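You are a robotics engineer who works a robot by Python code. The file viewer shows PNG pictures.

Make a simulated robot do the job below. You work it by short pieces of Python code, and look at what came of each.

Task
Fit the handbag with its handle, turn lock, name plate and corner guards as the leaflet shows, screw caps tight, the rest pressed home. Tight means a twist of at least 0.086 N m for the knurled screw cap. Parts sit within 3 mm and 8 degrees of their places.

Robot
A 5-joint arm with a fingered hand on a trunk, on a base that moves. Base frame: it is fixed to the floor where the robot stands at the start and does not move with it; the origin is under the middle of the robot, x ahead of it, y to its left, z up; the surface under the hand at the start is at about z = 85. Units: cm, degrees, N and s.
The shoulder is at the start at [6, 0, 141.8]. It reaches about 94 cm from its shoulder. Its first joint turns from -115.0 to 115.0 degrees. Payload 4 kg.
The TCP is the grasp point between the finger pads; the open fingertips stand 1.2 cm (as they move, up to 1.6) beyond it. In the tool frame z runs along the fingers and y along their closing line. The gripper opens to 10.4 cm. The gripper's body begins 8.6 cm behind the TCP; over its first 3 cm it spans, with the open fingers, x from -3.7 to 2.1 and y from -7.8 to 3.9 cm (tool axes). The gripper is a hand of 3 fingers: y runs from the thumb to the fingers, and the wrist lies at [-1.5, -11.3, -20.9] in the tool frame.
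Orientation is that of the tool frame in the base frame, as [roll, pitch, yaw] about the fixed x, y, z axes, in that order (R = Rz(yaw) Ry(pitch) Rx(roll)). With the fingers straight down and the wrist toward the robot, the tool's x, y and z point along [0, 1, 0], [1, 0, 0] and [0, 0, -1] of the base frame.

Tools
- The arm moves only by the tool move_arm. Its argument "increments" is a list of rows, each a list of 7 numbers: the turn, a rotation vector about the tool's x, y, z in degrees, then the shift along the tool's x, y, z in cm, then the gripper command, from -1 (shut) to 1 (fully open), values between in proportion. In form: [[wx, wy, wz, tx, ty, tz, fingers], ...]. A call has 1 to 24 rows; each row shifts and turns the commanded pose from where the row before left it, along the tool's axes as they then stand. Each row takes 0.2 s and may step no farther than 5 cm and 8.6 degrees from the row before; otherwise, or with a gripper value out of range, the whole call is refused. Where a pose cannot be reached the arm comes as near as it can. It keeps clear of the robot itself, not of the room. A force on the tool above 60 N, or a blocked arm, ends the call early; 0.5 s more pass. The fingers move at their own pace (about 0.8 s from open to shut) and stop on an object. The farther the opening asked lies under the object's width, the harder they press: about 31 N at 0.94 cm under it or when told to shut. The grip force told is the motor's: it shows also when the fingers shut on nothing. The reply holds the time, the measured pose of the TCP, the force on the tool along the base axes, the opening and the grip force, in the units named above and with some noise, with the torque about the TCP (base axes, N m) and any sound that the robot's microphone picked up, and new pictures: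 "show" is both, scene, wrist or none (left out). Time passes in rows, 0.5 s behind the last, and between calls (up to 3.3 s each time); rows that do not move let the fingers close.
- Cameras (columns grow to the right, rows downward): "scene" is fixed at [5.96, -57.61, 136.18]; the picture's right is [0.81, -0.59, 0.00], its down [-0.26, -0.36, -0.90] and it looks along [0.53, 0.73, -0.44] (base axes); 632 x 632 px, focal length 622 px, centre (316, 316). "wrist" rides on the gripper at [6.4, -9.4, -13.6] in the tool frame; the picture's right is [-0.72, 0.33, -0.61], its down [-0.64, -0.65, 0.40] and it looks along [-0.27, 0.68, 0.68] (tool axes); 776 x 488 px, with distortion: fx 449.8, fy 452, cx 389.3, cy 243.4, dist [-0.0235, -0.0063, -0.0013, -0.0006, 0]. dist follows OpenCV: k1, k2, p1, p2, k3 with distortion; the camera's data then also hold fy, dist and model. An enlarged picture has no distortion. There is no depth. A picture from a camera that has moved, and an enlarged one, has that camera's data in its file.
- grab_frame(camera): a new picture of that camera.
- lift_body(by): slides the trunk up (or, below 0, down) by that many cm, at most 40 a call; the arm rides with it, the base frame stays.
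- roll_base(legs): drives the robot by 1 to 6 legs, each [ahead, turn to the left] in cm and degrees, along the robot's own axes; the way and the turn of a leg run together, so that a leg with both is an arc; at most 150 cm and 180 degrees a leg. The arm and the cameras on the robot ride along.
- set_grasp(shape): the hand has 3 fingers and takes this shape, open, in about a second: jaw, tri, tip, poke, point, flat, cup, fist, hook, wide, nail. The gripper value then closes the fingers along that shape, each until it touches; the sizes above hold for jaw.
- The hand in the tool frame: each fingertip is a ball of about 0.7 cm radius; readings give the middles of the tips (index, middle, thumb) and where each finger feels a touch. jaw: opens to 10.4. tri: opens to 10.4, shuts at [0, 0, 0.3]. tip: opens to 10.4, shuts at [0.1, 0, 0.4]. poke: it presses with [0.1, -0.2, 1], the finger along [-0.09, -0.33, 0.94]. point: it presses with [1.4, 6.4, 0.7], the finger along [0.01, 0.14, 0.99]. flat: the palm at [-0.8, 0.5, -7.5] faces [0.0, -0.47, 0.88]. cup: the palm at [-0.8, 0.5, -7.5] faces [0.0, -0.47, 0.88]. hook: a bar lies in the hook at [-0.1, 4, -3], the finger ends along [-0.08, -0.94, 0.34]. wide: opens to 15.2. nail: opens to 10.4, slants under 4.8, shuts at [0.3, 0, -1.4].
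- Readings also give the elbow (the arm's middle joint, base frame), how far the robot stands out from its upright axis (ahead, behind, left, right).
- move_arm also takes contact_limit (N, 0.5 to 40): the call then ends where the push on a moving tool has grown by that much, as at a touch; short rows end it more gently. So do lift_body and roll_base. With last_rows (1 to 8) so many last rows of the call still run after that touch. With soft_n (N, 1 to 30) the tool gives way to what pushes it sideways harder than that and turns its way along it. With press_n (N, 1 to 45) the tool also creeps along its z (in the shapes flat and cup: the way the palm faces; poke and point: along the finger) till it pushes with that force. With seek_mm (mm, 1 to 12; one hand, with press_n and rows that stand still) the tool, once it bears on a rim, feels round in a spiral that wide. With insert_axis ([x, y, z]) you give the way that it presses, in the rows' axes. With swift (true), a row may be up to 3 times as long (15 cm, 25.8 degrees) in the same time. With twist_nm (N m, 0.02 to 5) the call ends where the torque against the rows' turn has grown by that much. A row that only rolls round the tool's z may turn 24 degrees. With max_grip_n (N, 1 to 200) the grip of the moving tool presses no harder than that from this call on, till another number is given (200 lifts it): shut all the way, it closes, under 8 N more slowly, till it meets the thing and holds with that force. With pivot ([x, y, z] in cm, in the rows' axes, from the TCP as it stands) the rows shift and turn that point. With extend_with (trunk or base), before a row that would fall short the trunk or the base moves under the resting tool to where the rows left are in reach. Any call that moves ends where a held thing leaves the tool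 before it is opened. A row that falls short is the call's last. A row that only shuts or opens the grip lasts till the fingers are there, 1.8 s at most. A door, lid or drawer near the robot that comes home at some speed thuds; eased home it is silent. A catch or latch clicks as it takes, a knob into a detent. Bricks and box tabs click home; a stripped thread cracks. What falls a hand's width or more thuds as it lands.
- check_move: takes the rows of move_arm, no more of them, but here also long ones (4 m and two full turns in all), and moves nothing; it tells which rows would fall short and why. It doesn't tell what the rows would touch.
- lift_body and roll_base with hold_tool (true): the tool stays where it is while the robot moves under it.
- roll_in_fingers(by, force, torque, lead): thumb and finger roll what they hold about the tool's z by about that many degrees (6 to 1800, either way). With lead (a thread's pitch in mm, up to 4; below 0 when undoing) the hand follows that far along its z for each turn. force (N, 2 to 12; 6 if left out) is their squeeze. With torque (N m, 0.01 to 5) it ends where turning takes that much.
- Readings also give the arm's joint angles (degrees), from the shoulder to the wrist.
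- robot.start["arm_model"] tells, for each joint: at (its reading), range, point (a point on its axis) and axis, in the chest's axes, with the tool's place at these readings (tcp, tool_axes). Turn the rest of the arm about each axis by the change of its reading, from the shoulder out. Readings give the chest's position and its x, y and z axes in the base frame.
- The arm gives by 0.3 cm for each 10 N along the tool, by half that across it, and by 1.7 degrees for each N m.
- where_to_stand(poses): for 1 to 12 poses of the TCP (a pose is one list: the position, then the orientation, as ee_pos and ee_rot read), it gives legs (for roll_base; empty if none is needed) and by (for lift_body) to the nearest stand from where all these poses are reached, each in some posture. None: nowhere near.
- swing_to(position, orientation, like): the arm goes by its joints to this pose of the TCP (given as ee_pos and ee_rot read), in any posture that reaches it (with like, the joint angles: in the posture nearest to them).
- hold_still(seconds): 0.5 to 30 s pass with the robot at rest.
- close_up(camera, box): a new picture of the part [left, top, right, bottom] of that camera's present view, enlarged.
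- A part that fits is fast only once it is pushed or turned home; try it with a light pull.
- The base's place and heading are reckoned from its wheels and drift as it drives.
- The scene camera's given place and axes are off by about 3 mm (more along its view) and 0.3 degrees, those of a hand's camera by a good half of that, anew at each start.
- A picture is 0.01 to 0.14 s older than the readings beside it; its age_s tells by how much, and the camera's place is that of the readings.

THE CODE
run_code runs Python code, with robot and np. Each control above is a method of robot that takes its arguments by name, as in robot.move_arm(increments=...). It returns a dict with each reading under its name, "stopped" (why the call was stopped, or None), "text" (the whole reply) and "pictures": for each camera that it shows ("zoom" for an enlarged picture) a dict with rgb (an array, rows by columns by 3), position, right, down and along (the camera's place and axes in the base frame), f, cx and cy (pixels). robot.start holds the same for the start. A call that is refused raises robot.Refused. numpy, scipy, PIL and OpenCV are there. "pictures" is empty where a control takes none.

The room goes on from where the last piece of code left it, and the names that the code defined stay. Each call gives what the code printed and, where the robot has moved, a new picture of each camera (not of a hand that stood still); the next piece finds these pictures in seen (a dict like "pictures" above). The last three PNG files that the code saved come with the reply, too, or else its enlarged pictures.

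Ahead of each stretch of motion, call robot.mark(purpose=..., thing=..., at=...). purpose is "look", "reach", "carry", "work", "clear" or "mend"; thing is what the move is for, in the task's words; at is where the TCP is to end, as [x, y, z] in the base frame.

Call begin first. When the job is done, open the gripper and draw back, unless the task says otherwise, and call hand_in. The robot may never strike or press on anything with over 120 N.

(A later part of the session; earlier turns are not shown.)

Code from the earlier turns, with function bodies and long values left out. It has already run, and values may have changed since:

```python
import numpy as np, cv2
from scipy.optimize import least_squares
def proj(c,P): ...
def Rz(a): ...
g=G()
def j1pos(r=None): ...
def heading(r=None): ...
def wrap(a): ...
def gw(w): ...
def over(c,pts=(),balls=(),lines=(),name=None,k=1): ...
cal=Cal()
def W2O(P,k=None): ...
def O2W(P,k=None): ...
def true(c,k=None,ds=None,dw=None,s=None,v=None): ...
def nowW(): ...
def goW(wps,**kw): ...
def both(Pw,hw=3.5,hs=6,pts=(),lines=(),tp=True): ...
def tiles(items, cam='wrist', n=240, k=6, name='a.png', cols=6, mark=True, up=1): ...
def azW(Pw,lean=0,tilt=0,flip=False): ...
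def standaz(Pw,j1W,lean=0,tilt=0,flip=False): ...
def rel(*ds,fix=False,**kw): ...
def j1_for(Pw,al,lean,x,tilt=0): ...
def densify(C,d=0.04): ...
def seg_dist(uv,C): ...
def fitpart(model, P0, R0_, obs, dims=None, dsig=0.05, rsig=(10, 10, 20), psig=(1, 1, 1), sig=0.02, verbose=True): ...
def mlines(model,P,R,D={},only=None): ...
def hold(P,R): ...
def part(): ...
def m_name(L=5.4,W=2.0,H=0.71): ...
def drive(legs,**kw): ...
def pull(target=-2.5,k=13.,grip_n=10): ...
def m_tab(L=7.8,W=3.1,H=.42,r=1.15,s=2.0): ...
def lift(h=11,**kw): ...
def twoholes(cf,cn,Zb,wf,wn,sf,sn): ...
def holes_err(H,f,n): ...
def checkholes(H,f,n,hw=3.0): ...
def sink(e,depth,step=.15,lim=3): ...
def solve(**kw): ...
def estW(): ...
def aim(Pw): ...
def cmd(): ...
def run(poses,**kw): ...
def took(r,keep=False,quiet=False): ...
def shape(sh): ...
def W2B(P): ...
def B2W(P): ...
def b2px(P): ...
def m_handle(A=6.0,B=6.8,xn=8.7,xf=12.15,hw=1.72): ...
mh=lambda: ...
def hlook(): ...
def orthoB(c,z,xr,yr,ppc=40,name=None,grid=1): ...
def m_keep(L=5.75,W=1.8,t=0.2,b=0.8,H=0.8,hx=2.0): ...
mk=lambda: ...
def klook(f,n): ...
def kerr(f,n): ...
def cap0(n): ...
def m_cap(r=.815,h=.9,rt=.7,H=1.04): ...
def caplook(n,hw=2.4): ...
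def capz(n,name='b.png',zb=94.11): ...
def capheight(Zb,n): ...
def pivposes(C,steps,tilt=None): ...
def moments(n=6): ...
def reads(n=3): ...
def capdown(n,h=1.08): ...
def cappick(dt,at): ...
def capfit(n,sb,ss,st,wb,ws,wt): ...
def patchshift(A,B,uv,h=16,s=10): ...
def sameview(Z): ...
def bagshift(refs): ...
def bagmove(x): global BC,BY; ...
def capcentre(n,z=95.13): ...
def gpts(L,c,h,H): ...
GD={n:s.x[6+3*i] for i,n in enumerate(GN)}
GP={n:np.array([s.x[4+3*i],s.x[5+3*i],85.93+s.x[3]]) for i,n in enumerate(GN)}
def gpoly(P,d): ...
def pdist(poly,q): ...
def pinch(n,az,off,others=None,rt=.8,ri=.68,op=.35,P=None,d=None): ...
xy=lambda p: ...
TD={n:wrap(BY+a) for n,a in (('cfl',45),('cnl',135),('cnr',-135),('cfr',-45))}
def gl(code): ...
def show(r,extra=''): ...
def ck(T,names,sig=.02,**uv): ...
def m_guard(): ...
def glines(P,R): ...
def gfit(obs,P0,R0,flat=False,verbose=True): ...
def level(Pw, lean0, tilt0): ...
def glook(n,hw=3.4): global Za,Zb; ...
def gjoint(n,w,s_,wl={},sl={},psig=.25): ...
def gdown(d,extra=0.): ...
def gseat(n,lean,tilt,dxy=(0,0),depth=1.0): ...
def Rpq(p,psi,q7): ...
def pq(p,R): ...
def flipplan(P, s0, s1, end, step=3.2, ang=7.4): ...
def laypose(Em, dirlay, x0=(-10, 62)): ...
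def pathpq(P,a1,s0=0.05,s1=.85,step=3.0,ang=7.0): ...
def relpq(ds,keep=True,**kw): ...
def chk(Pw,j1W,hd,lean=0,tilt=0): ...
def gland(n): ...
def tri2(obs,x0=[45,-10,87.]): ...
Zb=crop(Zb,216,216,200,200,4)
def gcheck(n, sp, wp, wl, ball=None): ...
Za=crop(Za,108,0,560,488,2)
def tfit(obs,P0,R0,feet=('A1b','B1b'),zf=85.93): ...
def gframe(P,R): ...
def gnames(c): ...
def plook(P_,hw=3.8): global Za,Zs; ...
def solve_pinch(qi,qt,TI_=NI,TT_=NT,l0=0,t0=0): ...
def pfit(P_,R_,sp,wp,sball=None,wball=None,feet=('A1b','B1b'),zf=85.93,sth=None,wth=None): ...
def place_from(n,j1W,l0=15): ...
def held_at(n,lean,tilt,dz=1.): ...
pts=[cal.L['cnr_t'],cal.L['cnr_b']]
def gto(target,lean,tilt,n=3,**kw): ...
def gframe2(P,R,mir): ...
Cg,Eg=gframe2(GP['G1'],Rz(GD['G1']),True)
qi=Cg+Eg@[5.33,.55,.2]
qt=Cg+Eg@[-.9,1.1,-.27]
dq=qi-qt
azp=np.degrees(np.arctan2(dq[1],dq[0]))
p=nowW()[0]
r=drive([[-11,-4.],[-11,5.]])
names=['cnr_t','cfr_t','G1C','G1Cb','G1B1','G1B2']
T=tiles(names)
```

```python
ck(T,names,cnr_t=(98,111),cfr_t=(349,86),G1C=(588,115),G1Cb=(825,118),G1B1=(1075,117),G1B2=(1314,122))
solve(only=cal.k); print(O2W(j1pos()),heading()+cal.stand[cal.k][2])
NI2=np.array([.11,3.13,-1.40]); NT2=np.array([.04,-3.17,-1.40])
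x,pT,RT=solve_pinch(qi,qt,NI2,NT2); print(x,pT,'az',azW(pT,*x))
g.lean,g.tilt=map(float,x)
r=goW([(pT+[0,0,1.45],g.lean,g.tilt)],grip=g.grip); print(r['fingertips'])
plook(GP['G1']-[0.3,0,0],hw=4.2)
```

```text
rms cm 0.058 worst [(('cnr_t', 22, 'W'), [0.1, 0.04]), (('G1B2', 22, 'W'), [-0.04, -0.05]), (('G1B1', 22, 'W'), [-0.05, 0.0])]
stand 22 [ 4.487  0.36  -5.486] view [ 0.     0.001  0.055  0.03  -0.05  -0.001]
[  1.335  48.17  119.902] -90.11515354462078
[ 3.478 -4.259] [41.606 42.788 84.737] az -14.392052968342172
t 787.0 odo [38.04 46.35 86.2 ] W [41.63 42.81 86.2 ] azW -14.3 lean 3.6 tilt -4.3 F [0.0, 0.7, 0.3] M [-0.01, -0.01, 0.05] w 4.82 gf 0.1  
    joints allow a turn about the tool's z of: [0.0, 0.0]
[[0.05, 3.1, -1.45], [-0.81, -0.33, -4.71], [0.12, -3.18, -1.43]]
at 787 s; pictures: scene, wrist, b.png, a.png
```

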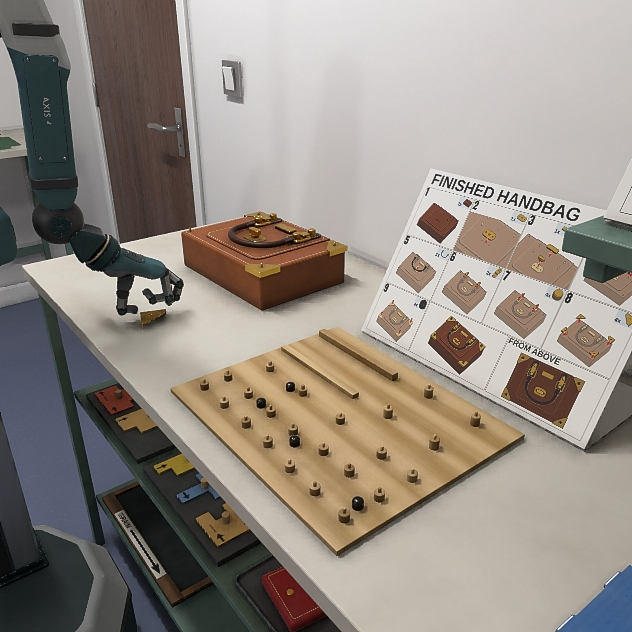

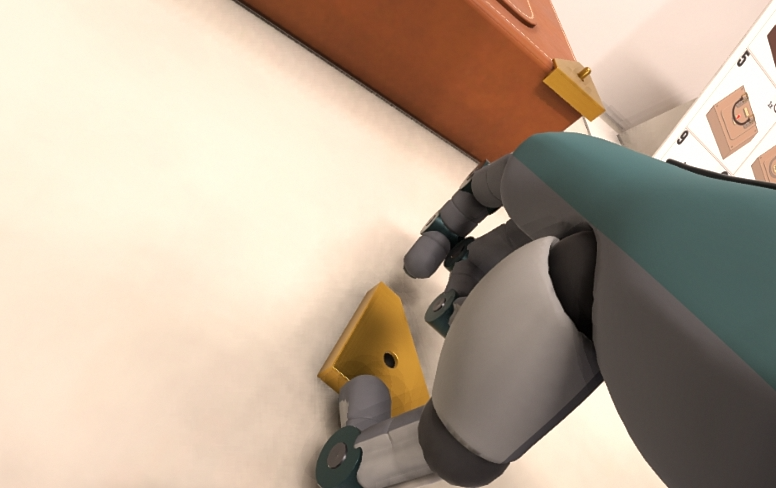

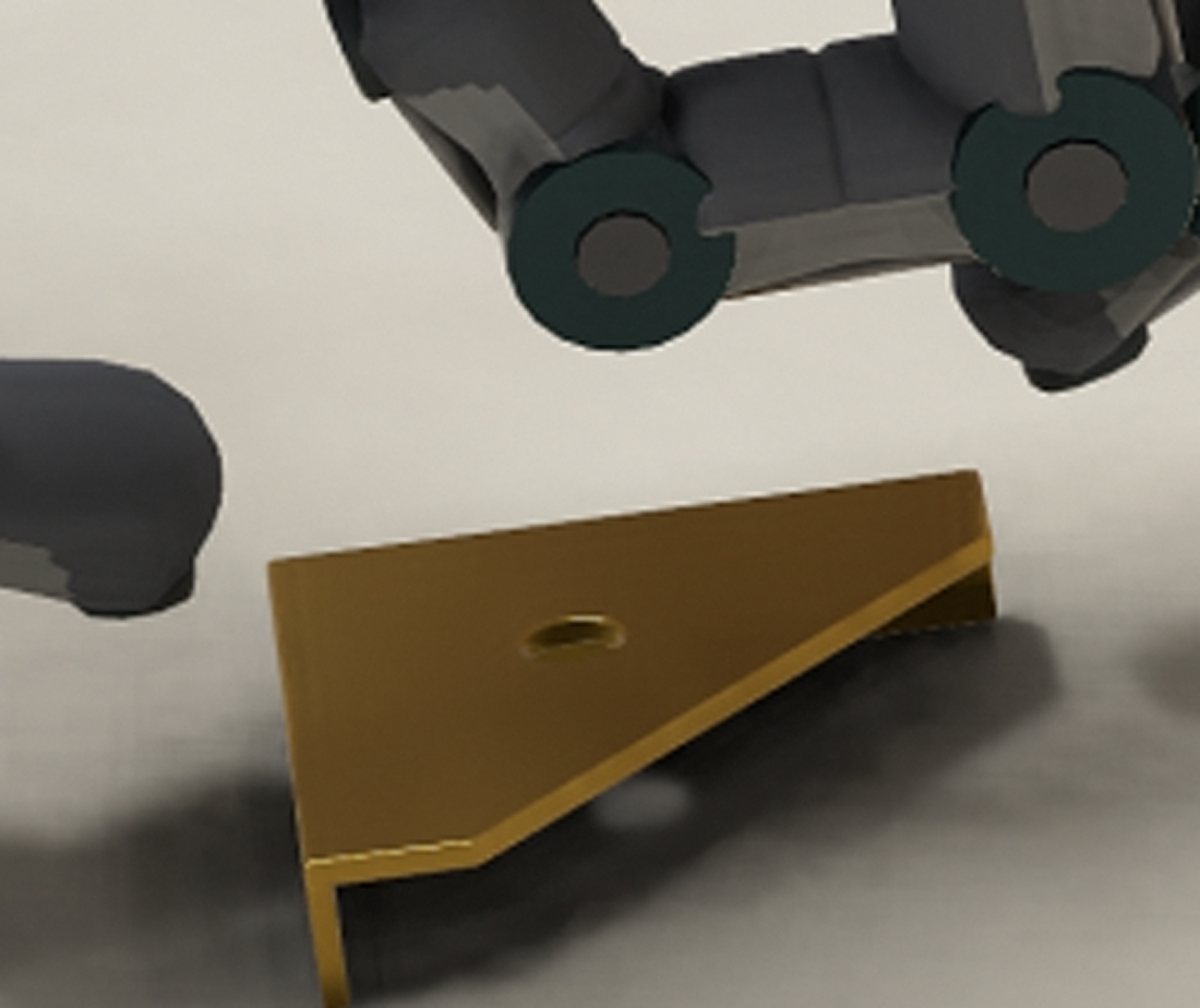

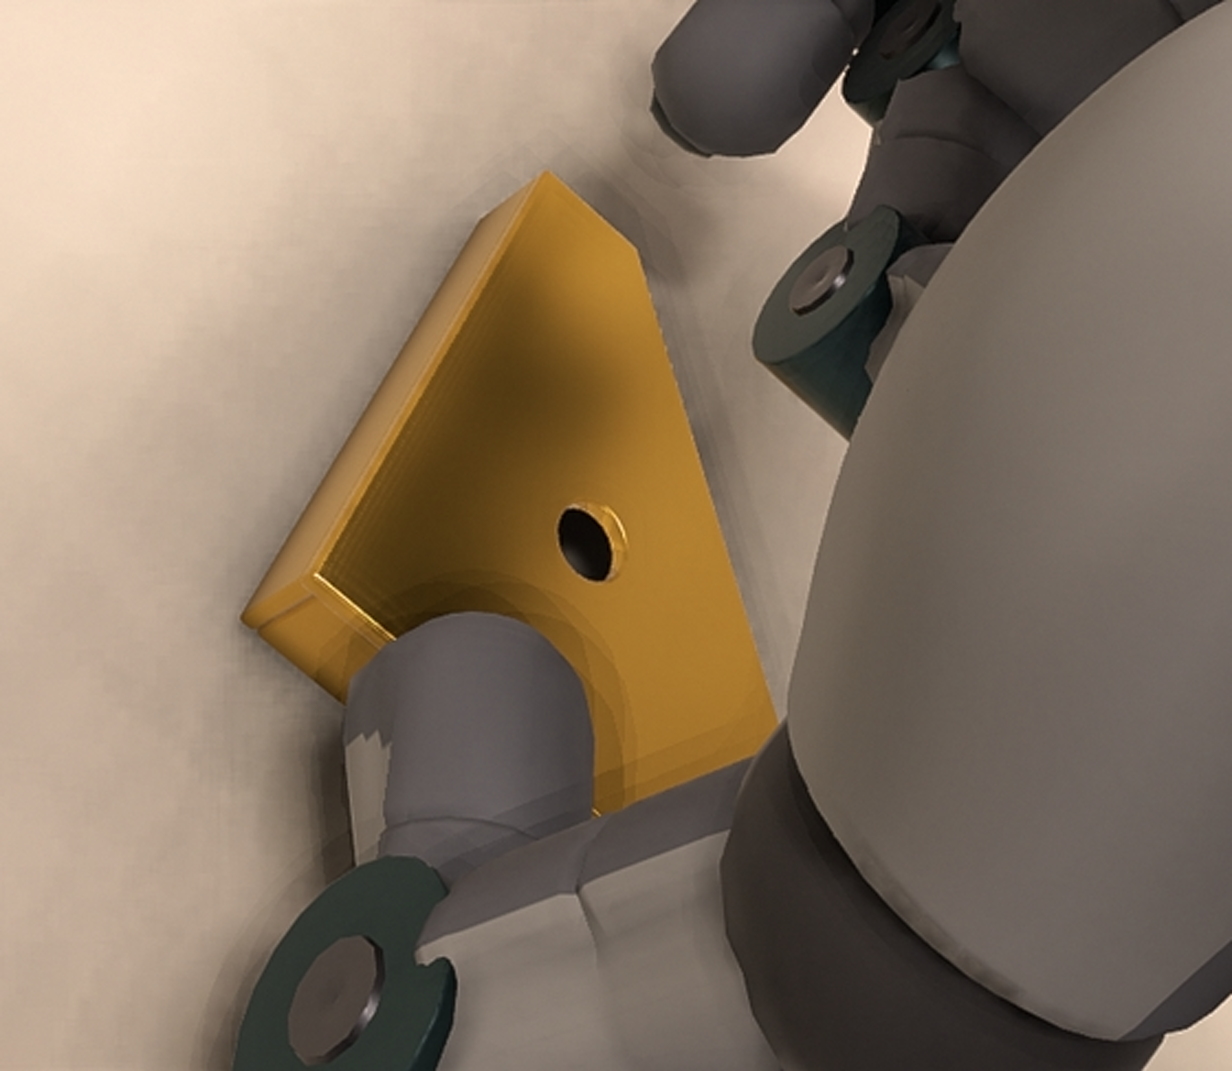

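```python
_gf0=gframe
def gframe(P,R):
    C_,E_=_gf0(P,R); return (C_,E_[:,[1,0,2]]) if MIR else (C_,E_)
MIR=True
sp=dict(C=(267,563),B1=(977,469),B2=(992,538),A1=(305,860),A2=(477,840),O=(574,637),B1b=(998,618))
wp=dict(B1=(547,170),B2=(639,249),C=(312,572),Cb=(238,620),B1b=(479,218),O=(593,542))
FT=dict(feet=('A1b','B1b','Cb'),zf=85.1)
_=pfit(GP['G1'],Rz(GD['G1']),sp,wp,**FT)
PG,RG,ti,tt=pfit(GP['G1'],Rz(GD['G1']),sp,wp,(1057,270),(744,65),sth=(100,480),wth=(468,736),**FT)
```

```text
guard [40.802 41.906 86.168] [  0.1   0.1 115.8] rms 0.76 hand off [ 0.07 -0.16 -0.17] tips [ 0.05  3.1  -1.45] [ 0.12 -3.18 -1.43] TCP [41.64 42.65 86.01]
 index a,b,n [5.37 0.65 1.53] z 87.69  thumb [-0.87  1.11  1.04] z 87.21
guard [40.797 41.901 86.168] [  0.1   0.2 115.9] rms 0.96 hand off [ 0.01 -0.12 -0.09] tips [ 0.11  3.11 -1.52] [ 0.11 -3.17 -1.49] TCP [41.58 42.7  86.09]
 index a,b,n [5.3  0.58 1.68] z 87.85  thumb [-0.93  1.1   1.19] z 87.35
at 787 s; pictures: none, as the robot has not moved
```

```python
r=rel([0,0,-.25],[0,0,-.35],[0,0,-.3],[0,0,-.22],[0,0,-.15],[0,0,-.1],[0,0,-.08],grip=g.grip,contact_limit=2.5); print(r['fingertips'],r.get('touch'))
plook(GP['G1']-[0.3,0,.6],hw=4.2)
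```

```text
t 788.8 odo [38.06 46.45 84.77] W [41.66 42.91 84.77] azW -14.3 lean 3.6 tilt -4.3 F [0.1, 0.2, 0.0] M [0.03, 0.01, 0.01] w 4.82 gf 0.1  
    joints allow a turn about the tool's z of: [0.0, 0.0]
[[0.05, 3.1, -1.45], [-0.81, -0.33, -4.71], [0.12, -3.18, -1.43]] None
at 789 s; pictures: scene, wrist, b.png, a.png
```

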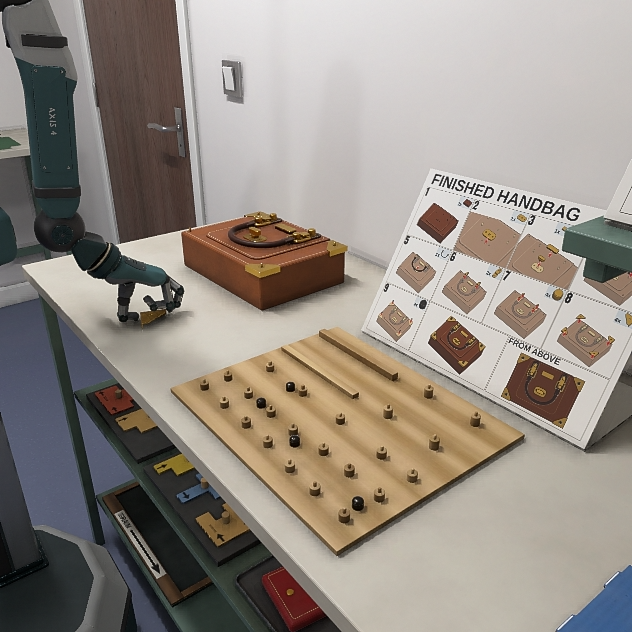

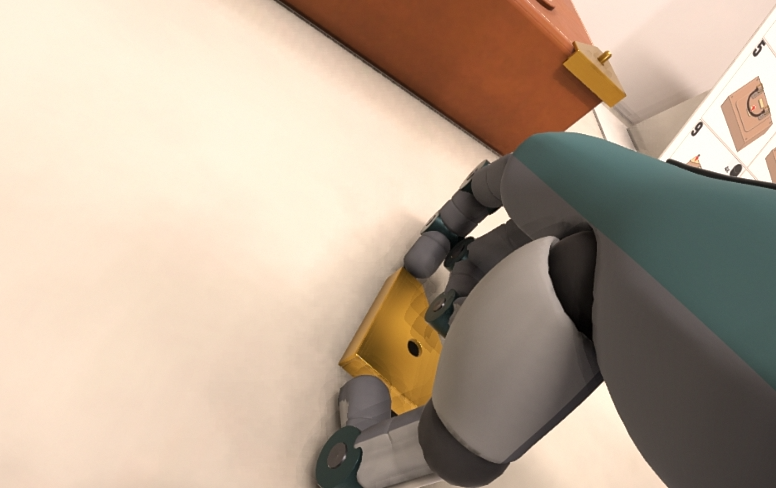

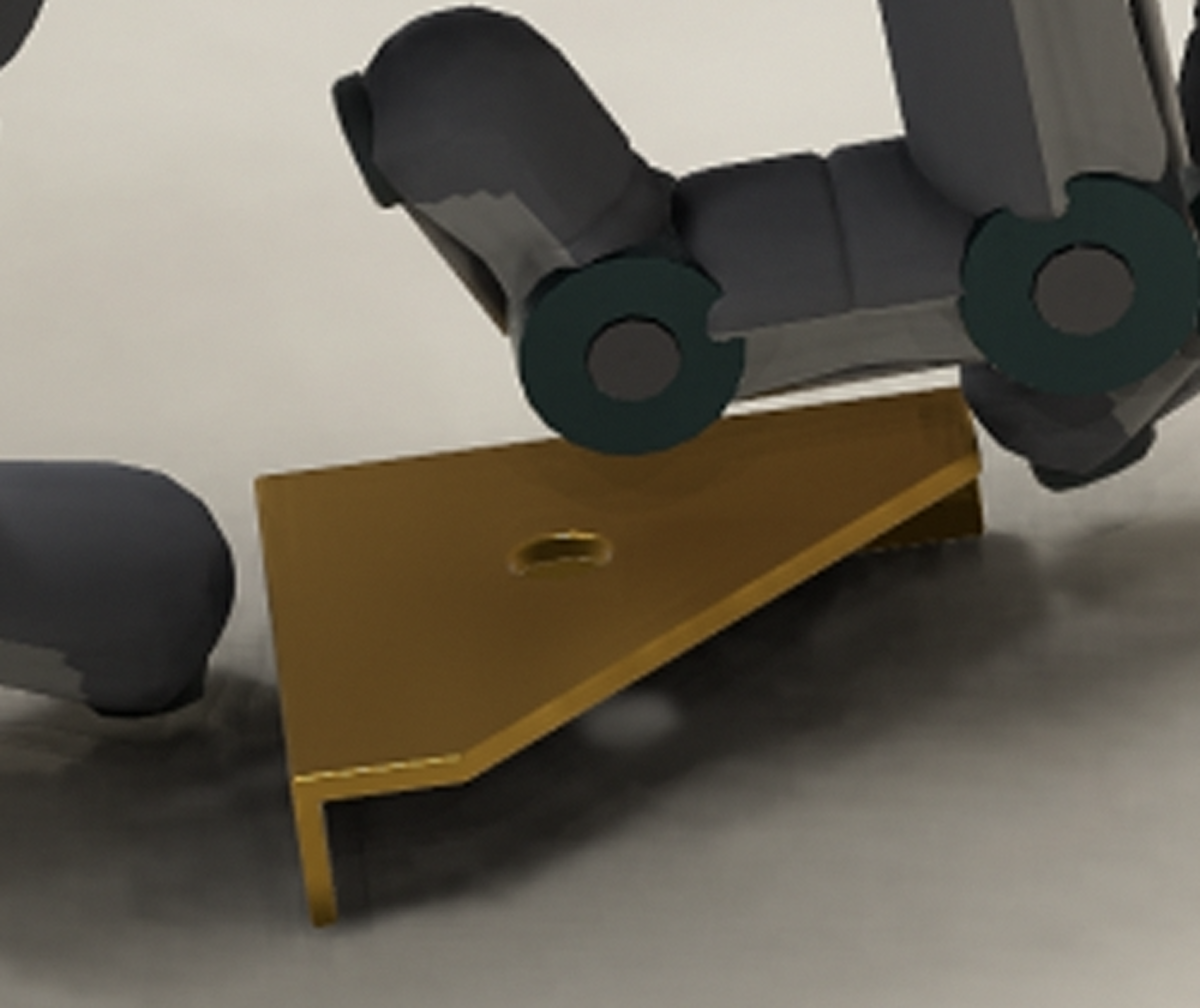

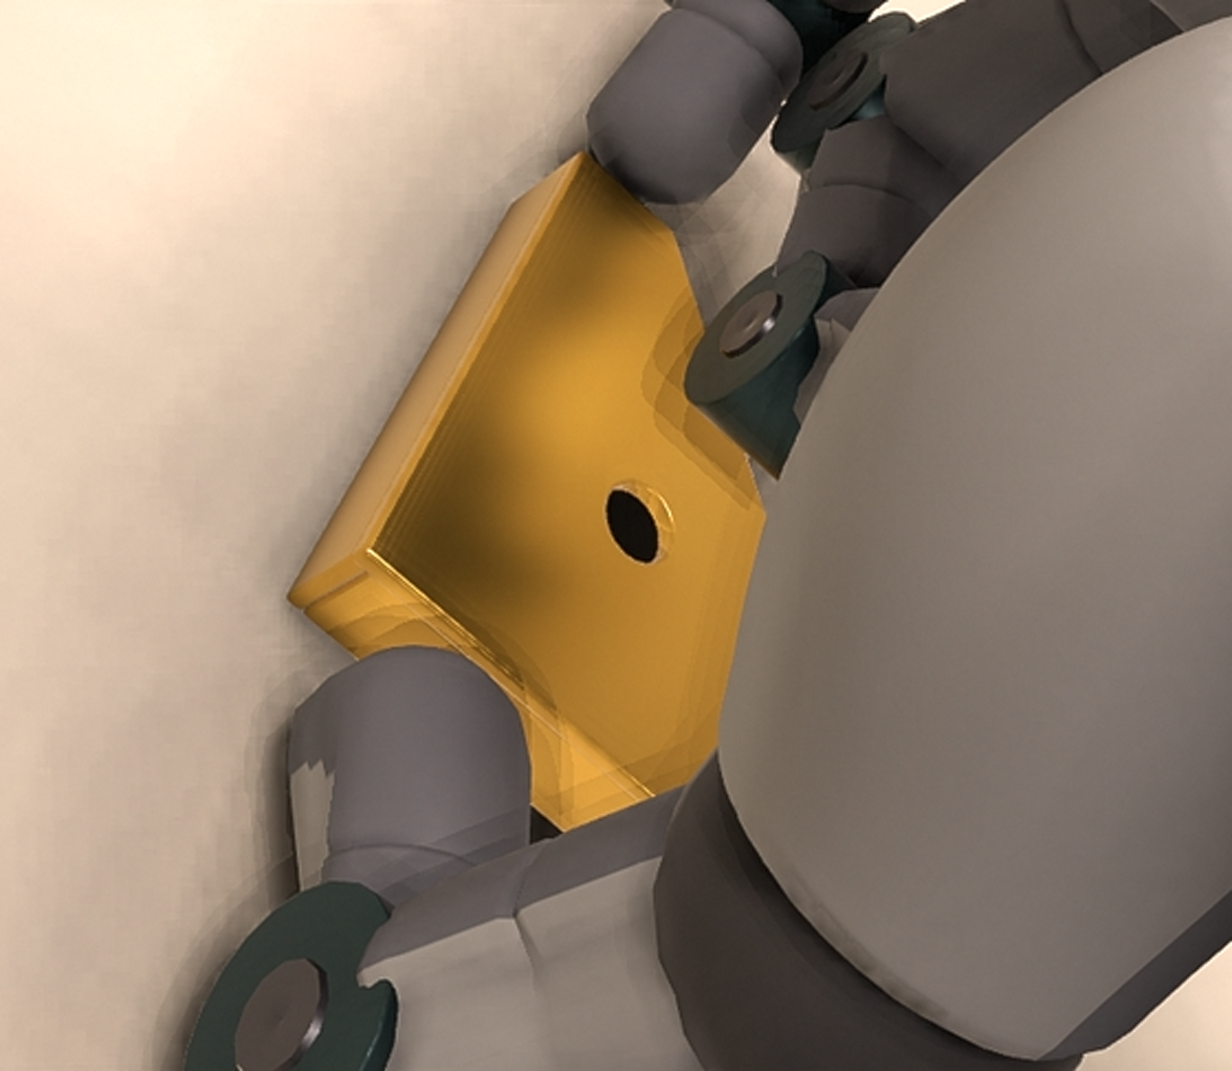

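```python
sp=dict(C=(254,479),B1=(963,386),B2=(978,455),A1=(291,777),A2=(464,756),O=(560,553),B1b=(984,535),A1b=(312,928))
wp=dict(B1=(583,150),B2=(677,234),C=(367,548),Cb=(285,598),B1b=(511,202),O=(641,521))
_=pfit(PG,RG,sp,wp,**FT)
PG,RG,ti,tt=pfit(PG,RG,sp,wp,(1066,371),(678,113),sth=(112,583),wth=(409,766),**FT)
```

```text
guard [40.791 41.928 86.167] [  0.1   0.  115.9] rms 0.83 hand off [ 0.06 -0.06 -0.1 ] tips [ 0.05  3.1  -1.45] [ 0.12 -3.18 -1.43] TCP [41.62 42.75 84.64]
 index a,b,n [5.34 0.59 0.16] z 86.32  thumb [-0.91  1.04 -0.33] z 85.84
guard [40.787 41.925 86.168] [  0.1   0.1 115.9] rms 1.02 hand off [ 0.01 -0.03 -0.04] tips [ 0.1   3.13 -1.53] [ 0.1  -3.17 -1.49] TCP [41.57 42.79 84.7 ]
 index a,b,n [5.3  0.52 0.3 ] z 86.46  thumb [-0.95  1.04 -0.21] z 85.95
at 789 s; pictures: none, as the robot has not moved
```

```python
r=rel([0,0,-.09],[0,0,0],[0,0,0],[0,0,0],grip=[g.grip,gw(3.68),gw(3.68),gw(3.68)],max_grip_n=10); print(r['fingertips'],r.get('touch'))
plook(GP['G1']-[0.3,0,.6],hw=4.2)
```

```text
t 790.5 odo [38.03 46.36 84.81] W [41.62 42.82 84.81] azW -14.4 lean 3.5 tilt -4.5 F [-0.6, -1.0, 5.1] M [-0.01, -0.15, -0.04] w 4.18 gf 5.2  
    mean force: [-0.39, -0.79, 2.9]
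    touch: [[0.1, 2.47, -1.01], -, [-0.13, -2.25, -0.85]]
    joints allow a turn about the tool's z of: [0.0, 0.0]
[[0.06, 2.85, -1.41], [-0.88, -0.34, -5.61], [0.1, -2.91, -1.41]] [[0.1, 2.47, -1.01], None, [-0.13, -2.25, -0.85]]
at 790 s; pictures: scene, wrist, b.png, a.png
```

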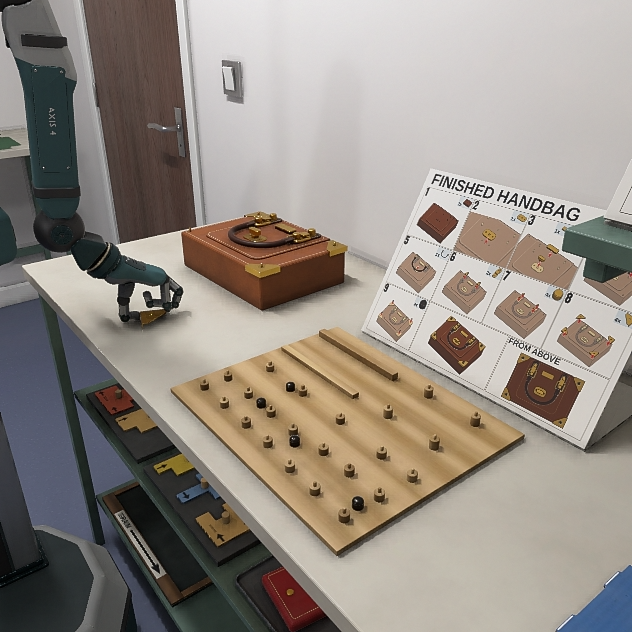

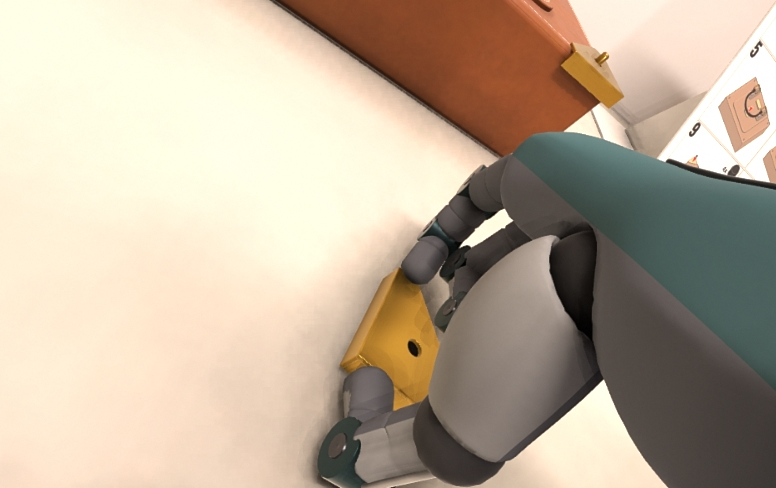

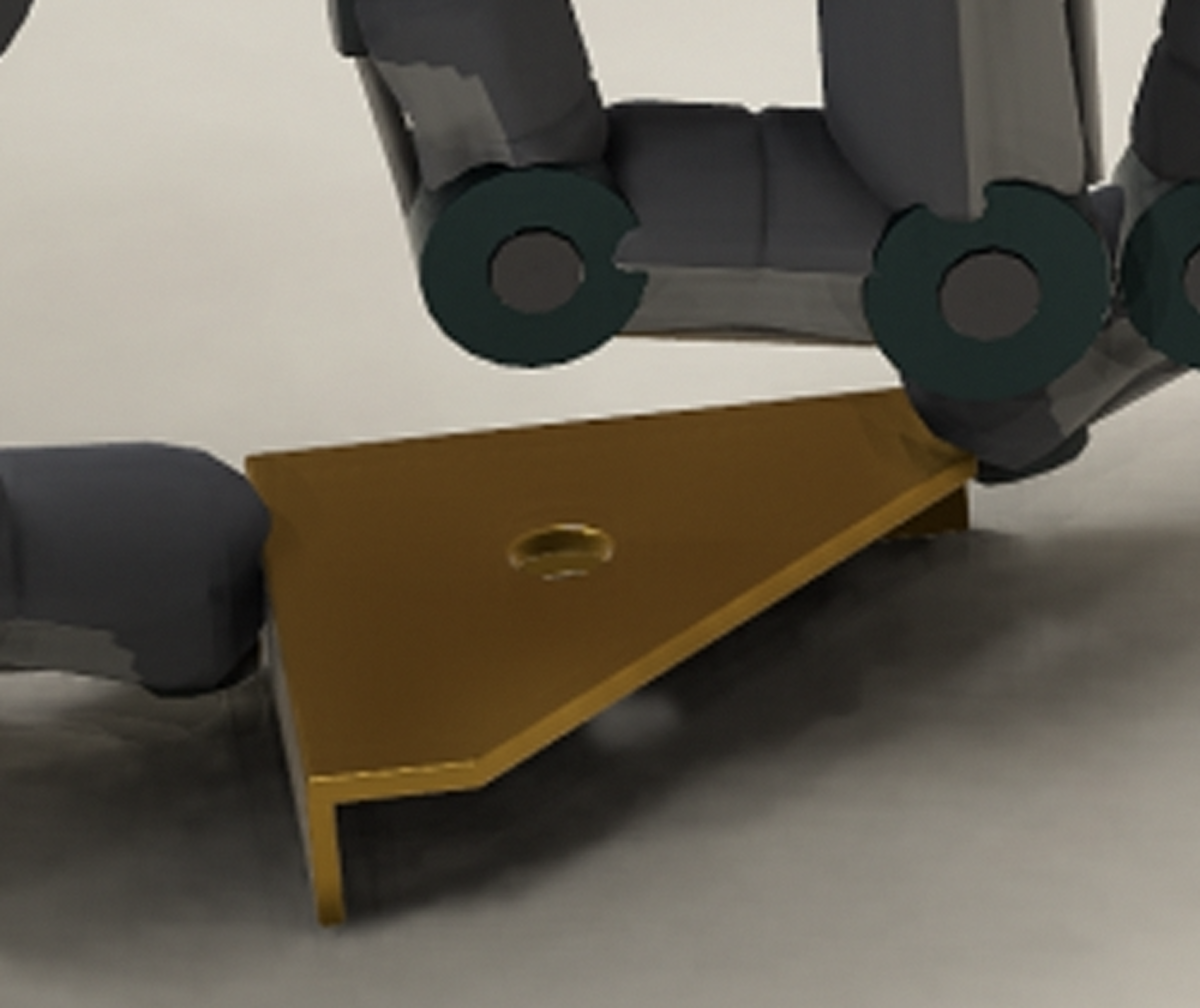

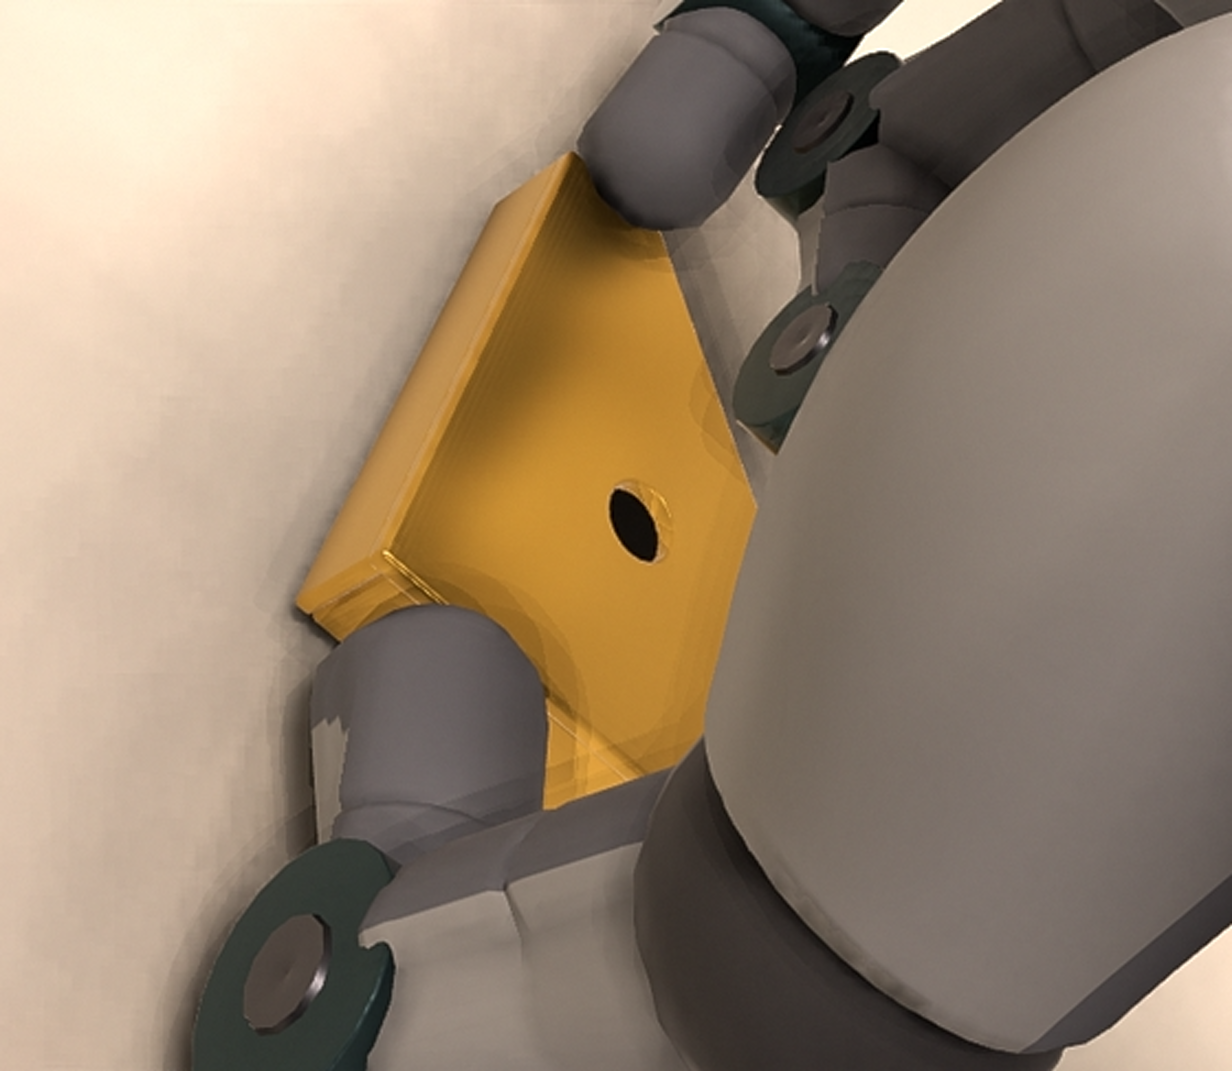

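```python
hold(PG,RG)
robot.mark(purpose='carry',thing='corner guard',at=[float(v) for v in W2O(cal.L['cnl_t']+[0.7,.9,-1.3])])
r=rel([0,0,.1],[0,0,.15],[0,0,.2],[0,0,.25],[0,0,.25],[0,0,.15],grip=g.grip,max_grip_n=10); print(r['fingertips'],r.get('touch'))
plook(part()[0]-[0.3,0,.8],hw=4.2)
```

```text
in hand [-0.948 -0.439 -1.504] part rpy now [  0.133   0.114 115.914] tool az -14.3
t 792.2 odo [38.04 46.29 85.8 ] W [41.62 42.75 85.8 ] azW -14.3 lean 3.4 tilt -4.3 F [0.0, 0.3, -0.9] M [0.01, 0.02, 0.02] w 4.12 gf 9.6  
    touch: [[0.0, 2.42, -0.79], -, [-0.14, -2.19, -0.88]]
    joints allow a turn about the tool's z of: [0.0, 0.0]
[[0.06, 2.85, -1.41], [-0.93, -0.3, -5.73], [0.09, -2.79, -1.49]] [[0.0, 2.42, -0.79], None, [-0.14, -2.19, -0.88]]
at 792 s; pictures: scene, wrist, b.png, a.png
```

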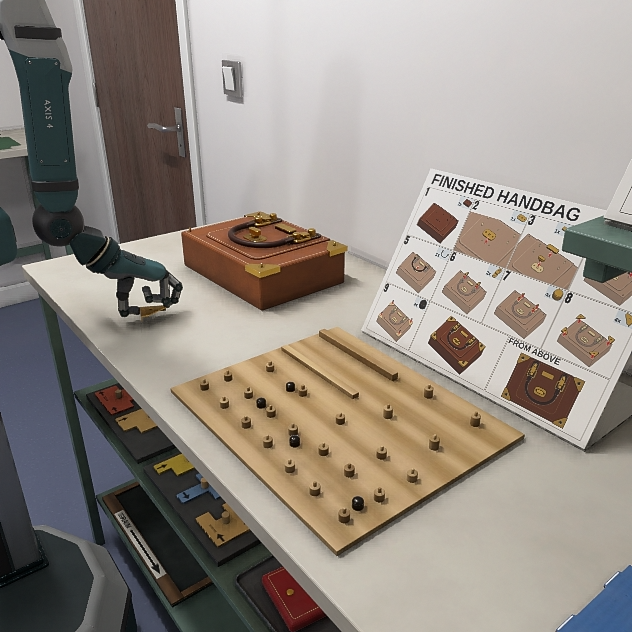

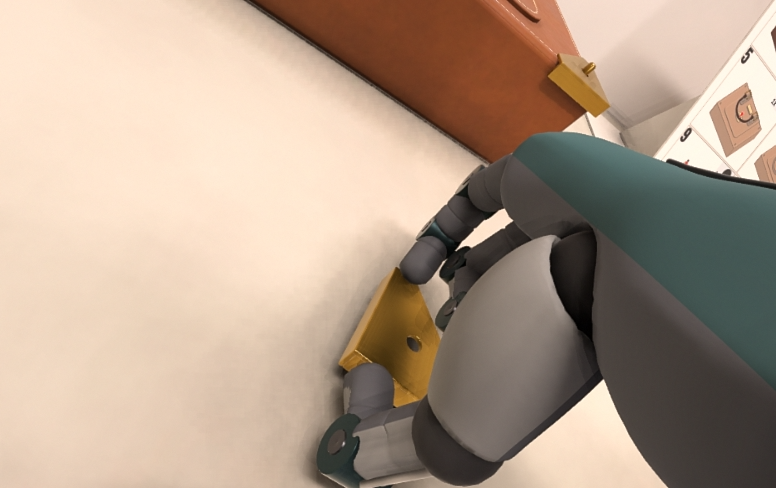

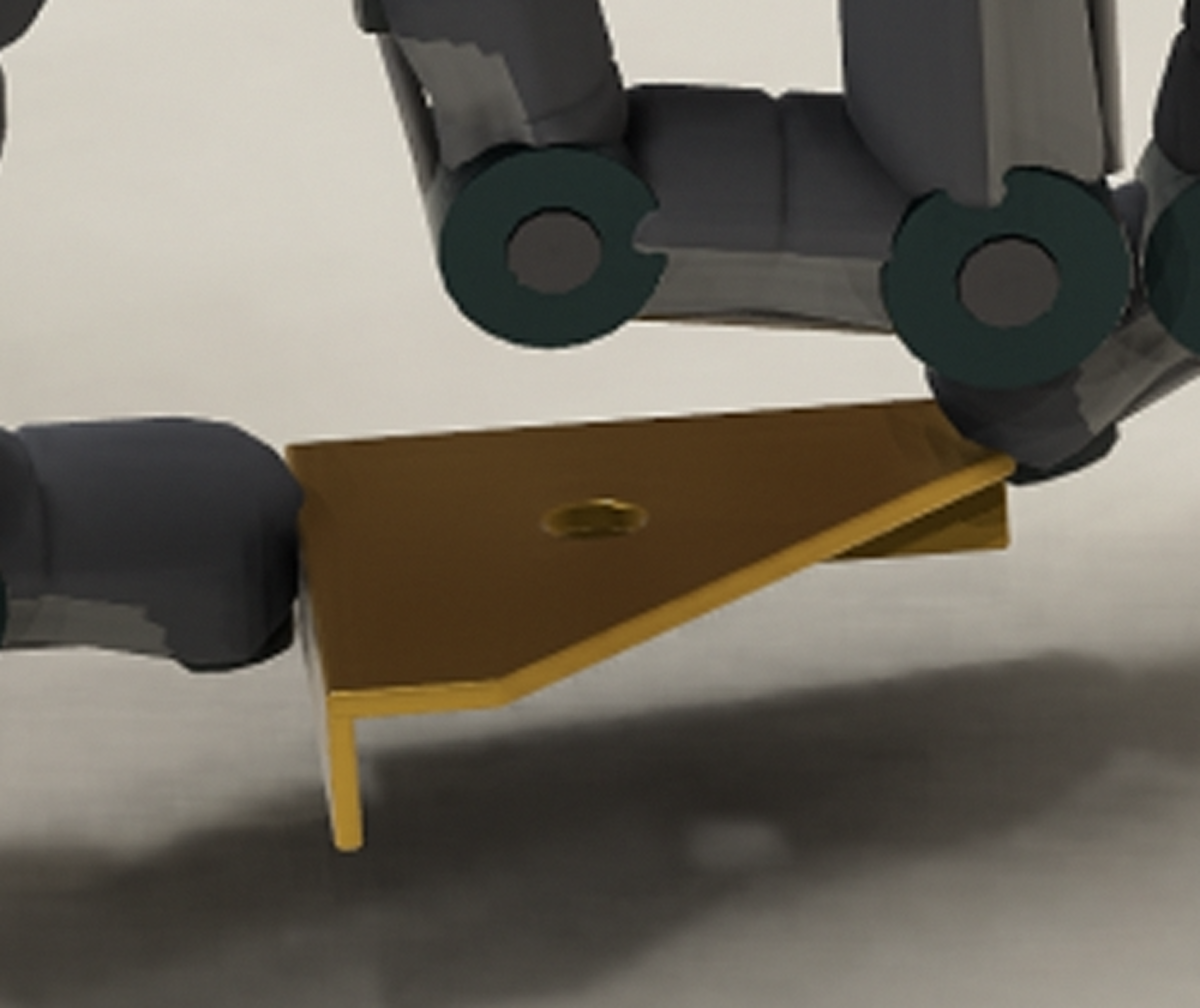

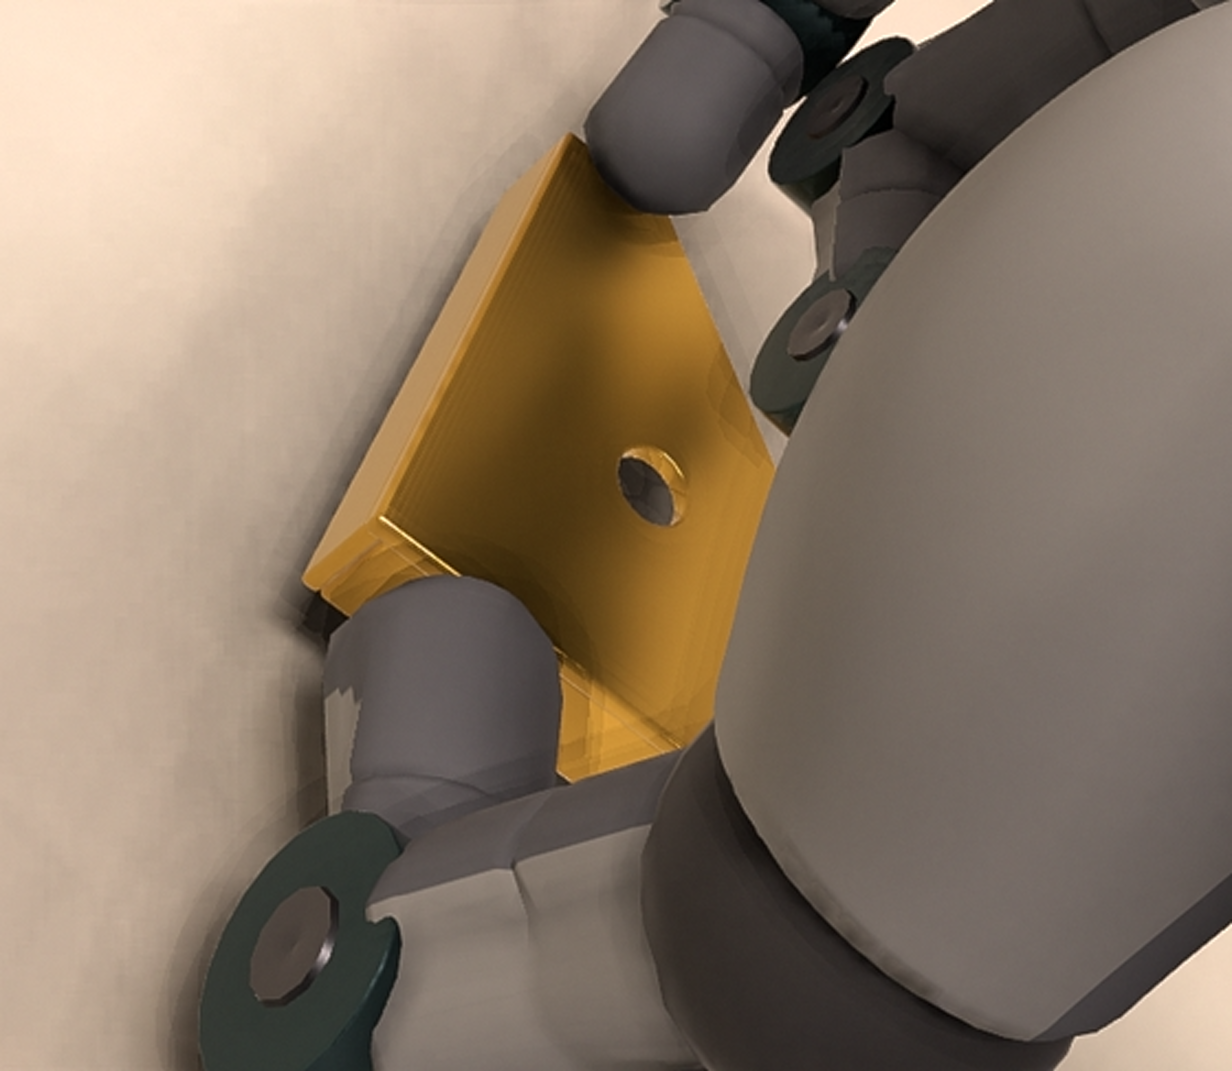

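```python
sp=dict(C=(285,445),B2=(1016,458),A1=(327,693),A2=(502,679),O=(595,519),B1b=(1008,548),A1b=(336,851))
wp=dict(B1=(570,132),C=(380,516),Cb=(301,580),B1b=(503,191),O=(654,485))
P_,R_=part(); P_,R_,ti,tt=pfit(P_,R_,sp,wp,(1030,366),(675,124),feet=(),sth=(182,540),wth=(443,695))
hold(P_-g.poff,R_)
j1W=O2W(j1pos())[:2]; print(place_from('cnl',j1W,5),TD['cnl'])
for le in (10,8,6,4,2): held_at('cnl',le,-11)
```

```text
guard [40.854 41.843 87.275] [  6.    0.1 116.8] rms 0.99 hand off [ 0.03 -0.17 -0.05] tips [ 0.13  2.81 -1.45] [ 0.13 -2.76 -1.52] TCP [41.46 42.65 85.8 ]
 index a,b,n [4.84 0.7  0.49] z 87.46  thumb [-0.67  1.03 -0.28] z 87.12
in hand [-0.837 -0.279 -1.548] part rpy now [  5.984   0.116 116.81 ] tool az -14.4
(array([ 7.478, -8.646]), np.float64(135.05081322342204)) 138.3297263739014
lean 10.0 tilt -11.0 rpy [ -3.4  -0.3 133. ] want 138.3 {'C': 0.01, 'A1': -0.2, 'B1': 0.19, 'A2': -0.16, 'B2': 0.14}
lean 8.0 tilt -11.0 rpy [ -2.1   1.2 134.9] want 138.3 {'C': -0.05, 'A1': -0.11, 'B1': 0.13, 'A2': -0.06, 'B2': 0.12}
lean 6.0 tilt -11.0 rpy [ -0.8   2.7 136.8] want 138.3 {'C': -0.12, 'A1': -0.02, 'B1': 0.08, 'A2': 0.03, 'B2': 0.1}
lean 4.0 tilt -11.0 rpy [  0.5   4.1 138.7] want 138.3 {'C': -0.19, 'A1': 0.08, 'B1': 0.02, 'A2': 0.12, 'B2': 0.08}
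lean 2.0 tilt -11.0 rpy [  1.8   5.6 140.7] want 138.3 {'C': -0.26, 'A1': 0.17, 'B1': -0.04, 'A2': 0.22, 'B2': 0.06}
at 792 s; pictures: none, as the robot has not moved
```

```python
g.lean,g.tilt=5.2,-9.5
tg=held_at('cnl',5.2,-9.5,1.05); p=nowW()[0]; print(p,tg)
r=goW([(p+[.5,1,4],4.5,-7),(np.array([47,55,94.8]),5.2,-9.5),(tg+[-1.8,.6,1.0],5.2,-9.5),(tg,5.2,-9.5)],grip=g.grip,max_grip_n=10,step=2.4,round_=2.5); print(r['fingertips'],r.get('touch'),r['joint angles'])
glook('cnl'); L=glines(*part()); pts=[cal.L['cnl_t'],cal.L['cnl_b']]; over(true(Za),lines=L,pts=pts,name='a.png'); over(true(Zb),lines=L,pts=pts,name='b.png')
c=true(g.cam); names=[n for n in ['cfl_t','snl_c','sfl_c','snr_c','sfr_c','pl_t','pr_t'] if 0<proj(c,cal.L[n])[0]<776 and 0<proj(c,cal.L[n])[1]<488]; T=tiles(names,name='c.png')
```

```text
lean 5.2 tilt -9.5 rpy [  0.9   2.3 137.4] want 138.3 {'C': -0.1, 'A1': 0.07, 'B1': -0.02, 'A2': 0.09, 'B2': 0.02}
[41.432 42.814 85.856] [58.963 62.183 93.715]
t 796.0 odo [53.64 67.36 93.73] W [59.16 62.23 93.73] azW 5.9 lean 5.4 tilt -9.6 F [0.4, -0.1, 0.1] M [-0.01, 0.0, -0.03] w 4.12 gf 10.1  
    touch: [[0.02, 2.6, -0.92], -, [-0.22, -2.2, -0.77]]
    joints allow a turn about the tool's z of: [0.0, 0.0]
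[[0.05, 2.68, -1.42], [-0.88, -0.21, -5.82], [0.09, -2.79, -1.49]] [[0.02, 2.6, -0.92], None, [-0.22, -2.2, -0.77]] [-102.0, 42.4, 0.0, 111.7, 0.0, -20.9, 7.3]
at 796 s; pictures: scene, wrist, a.png, b.png, c.png
```

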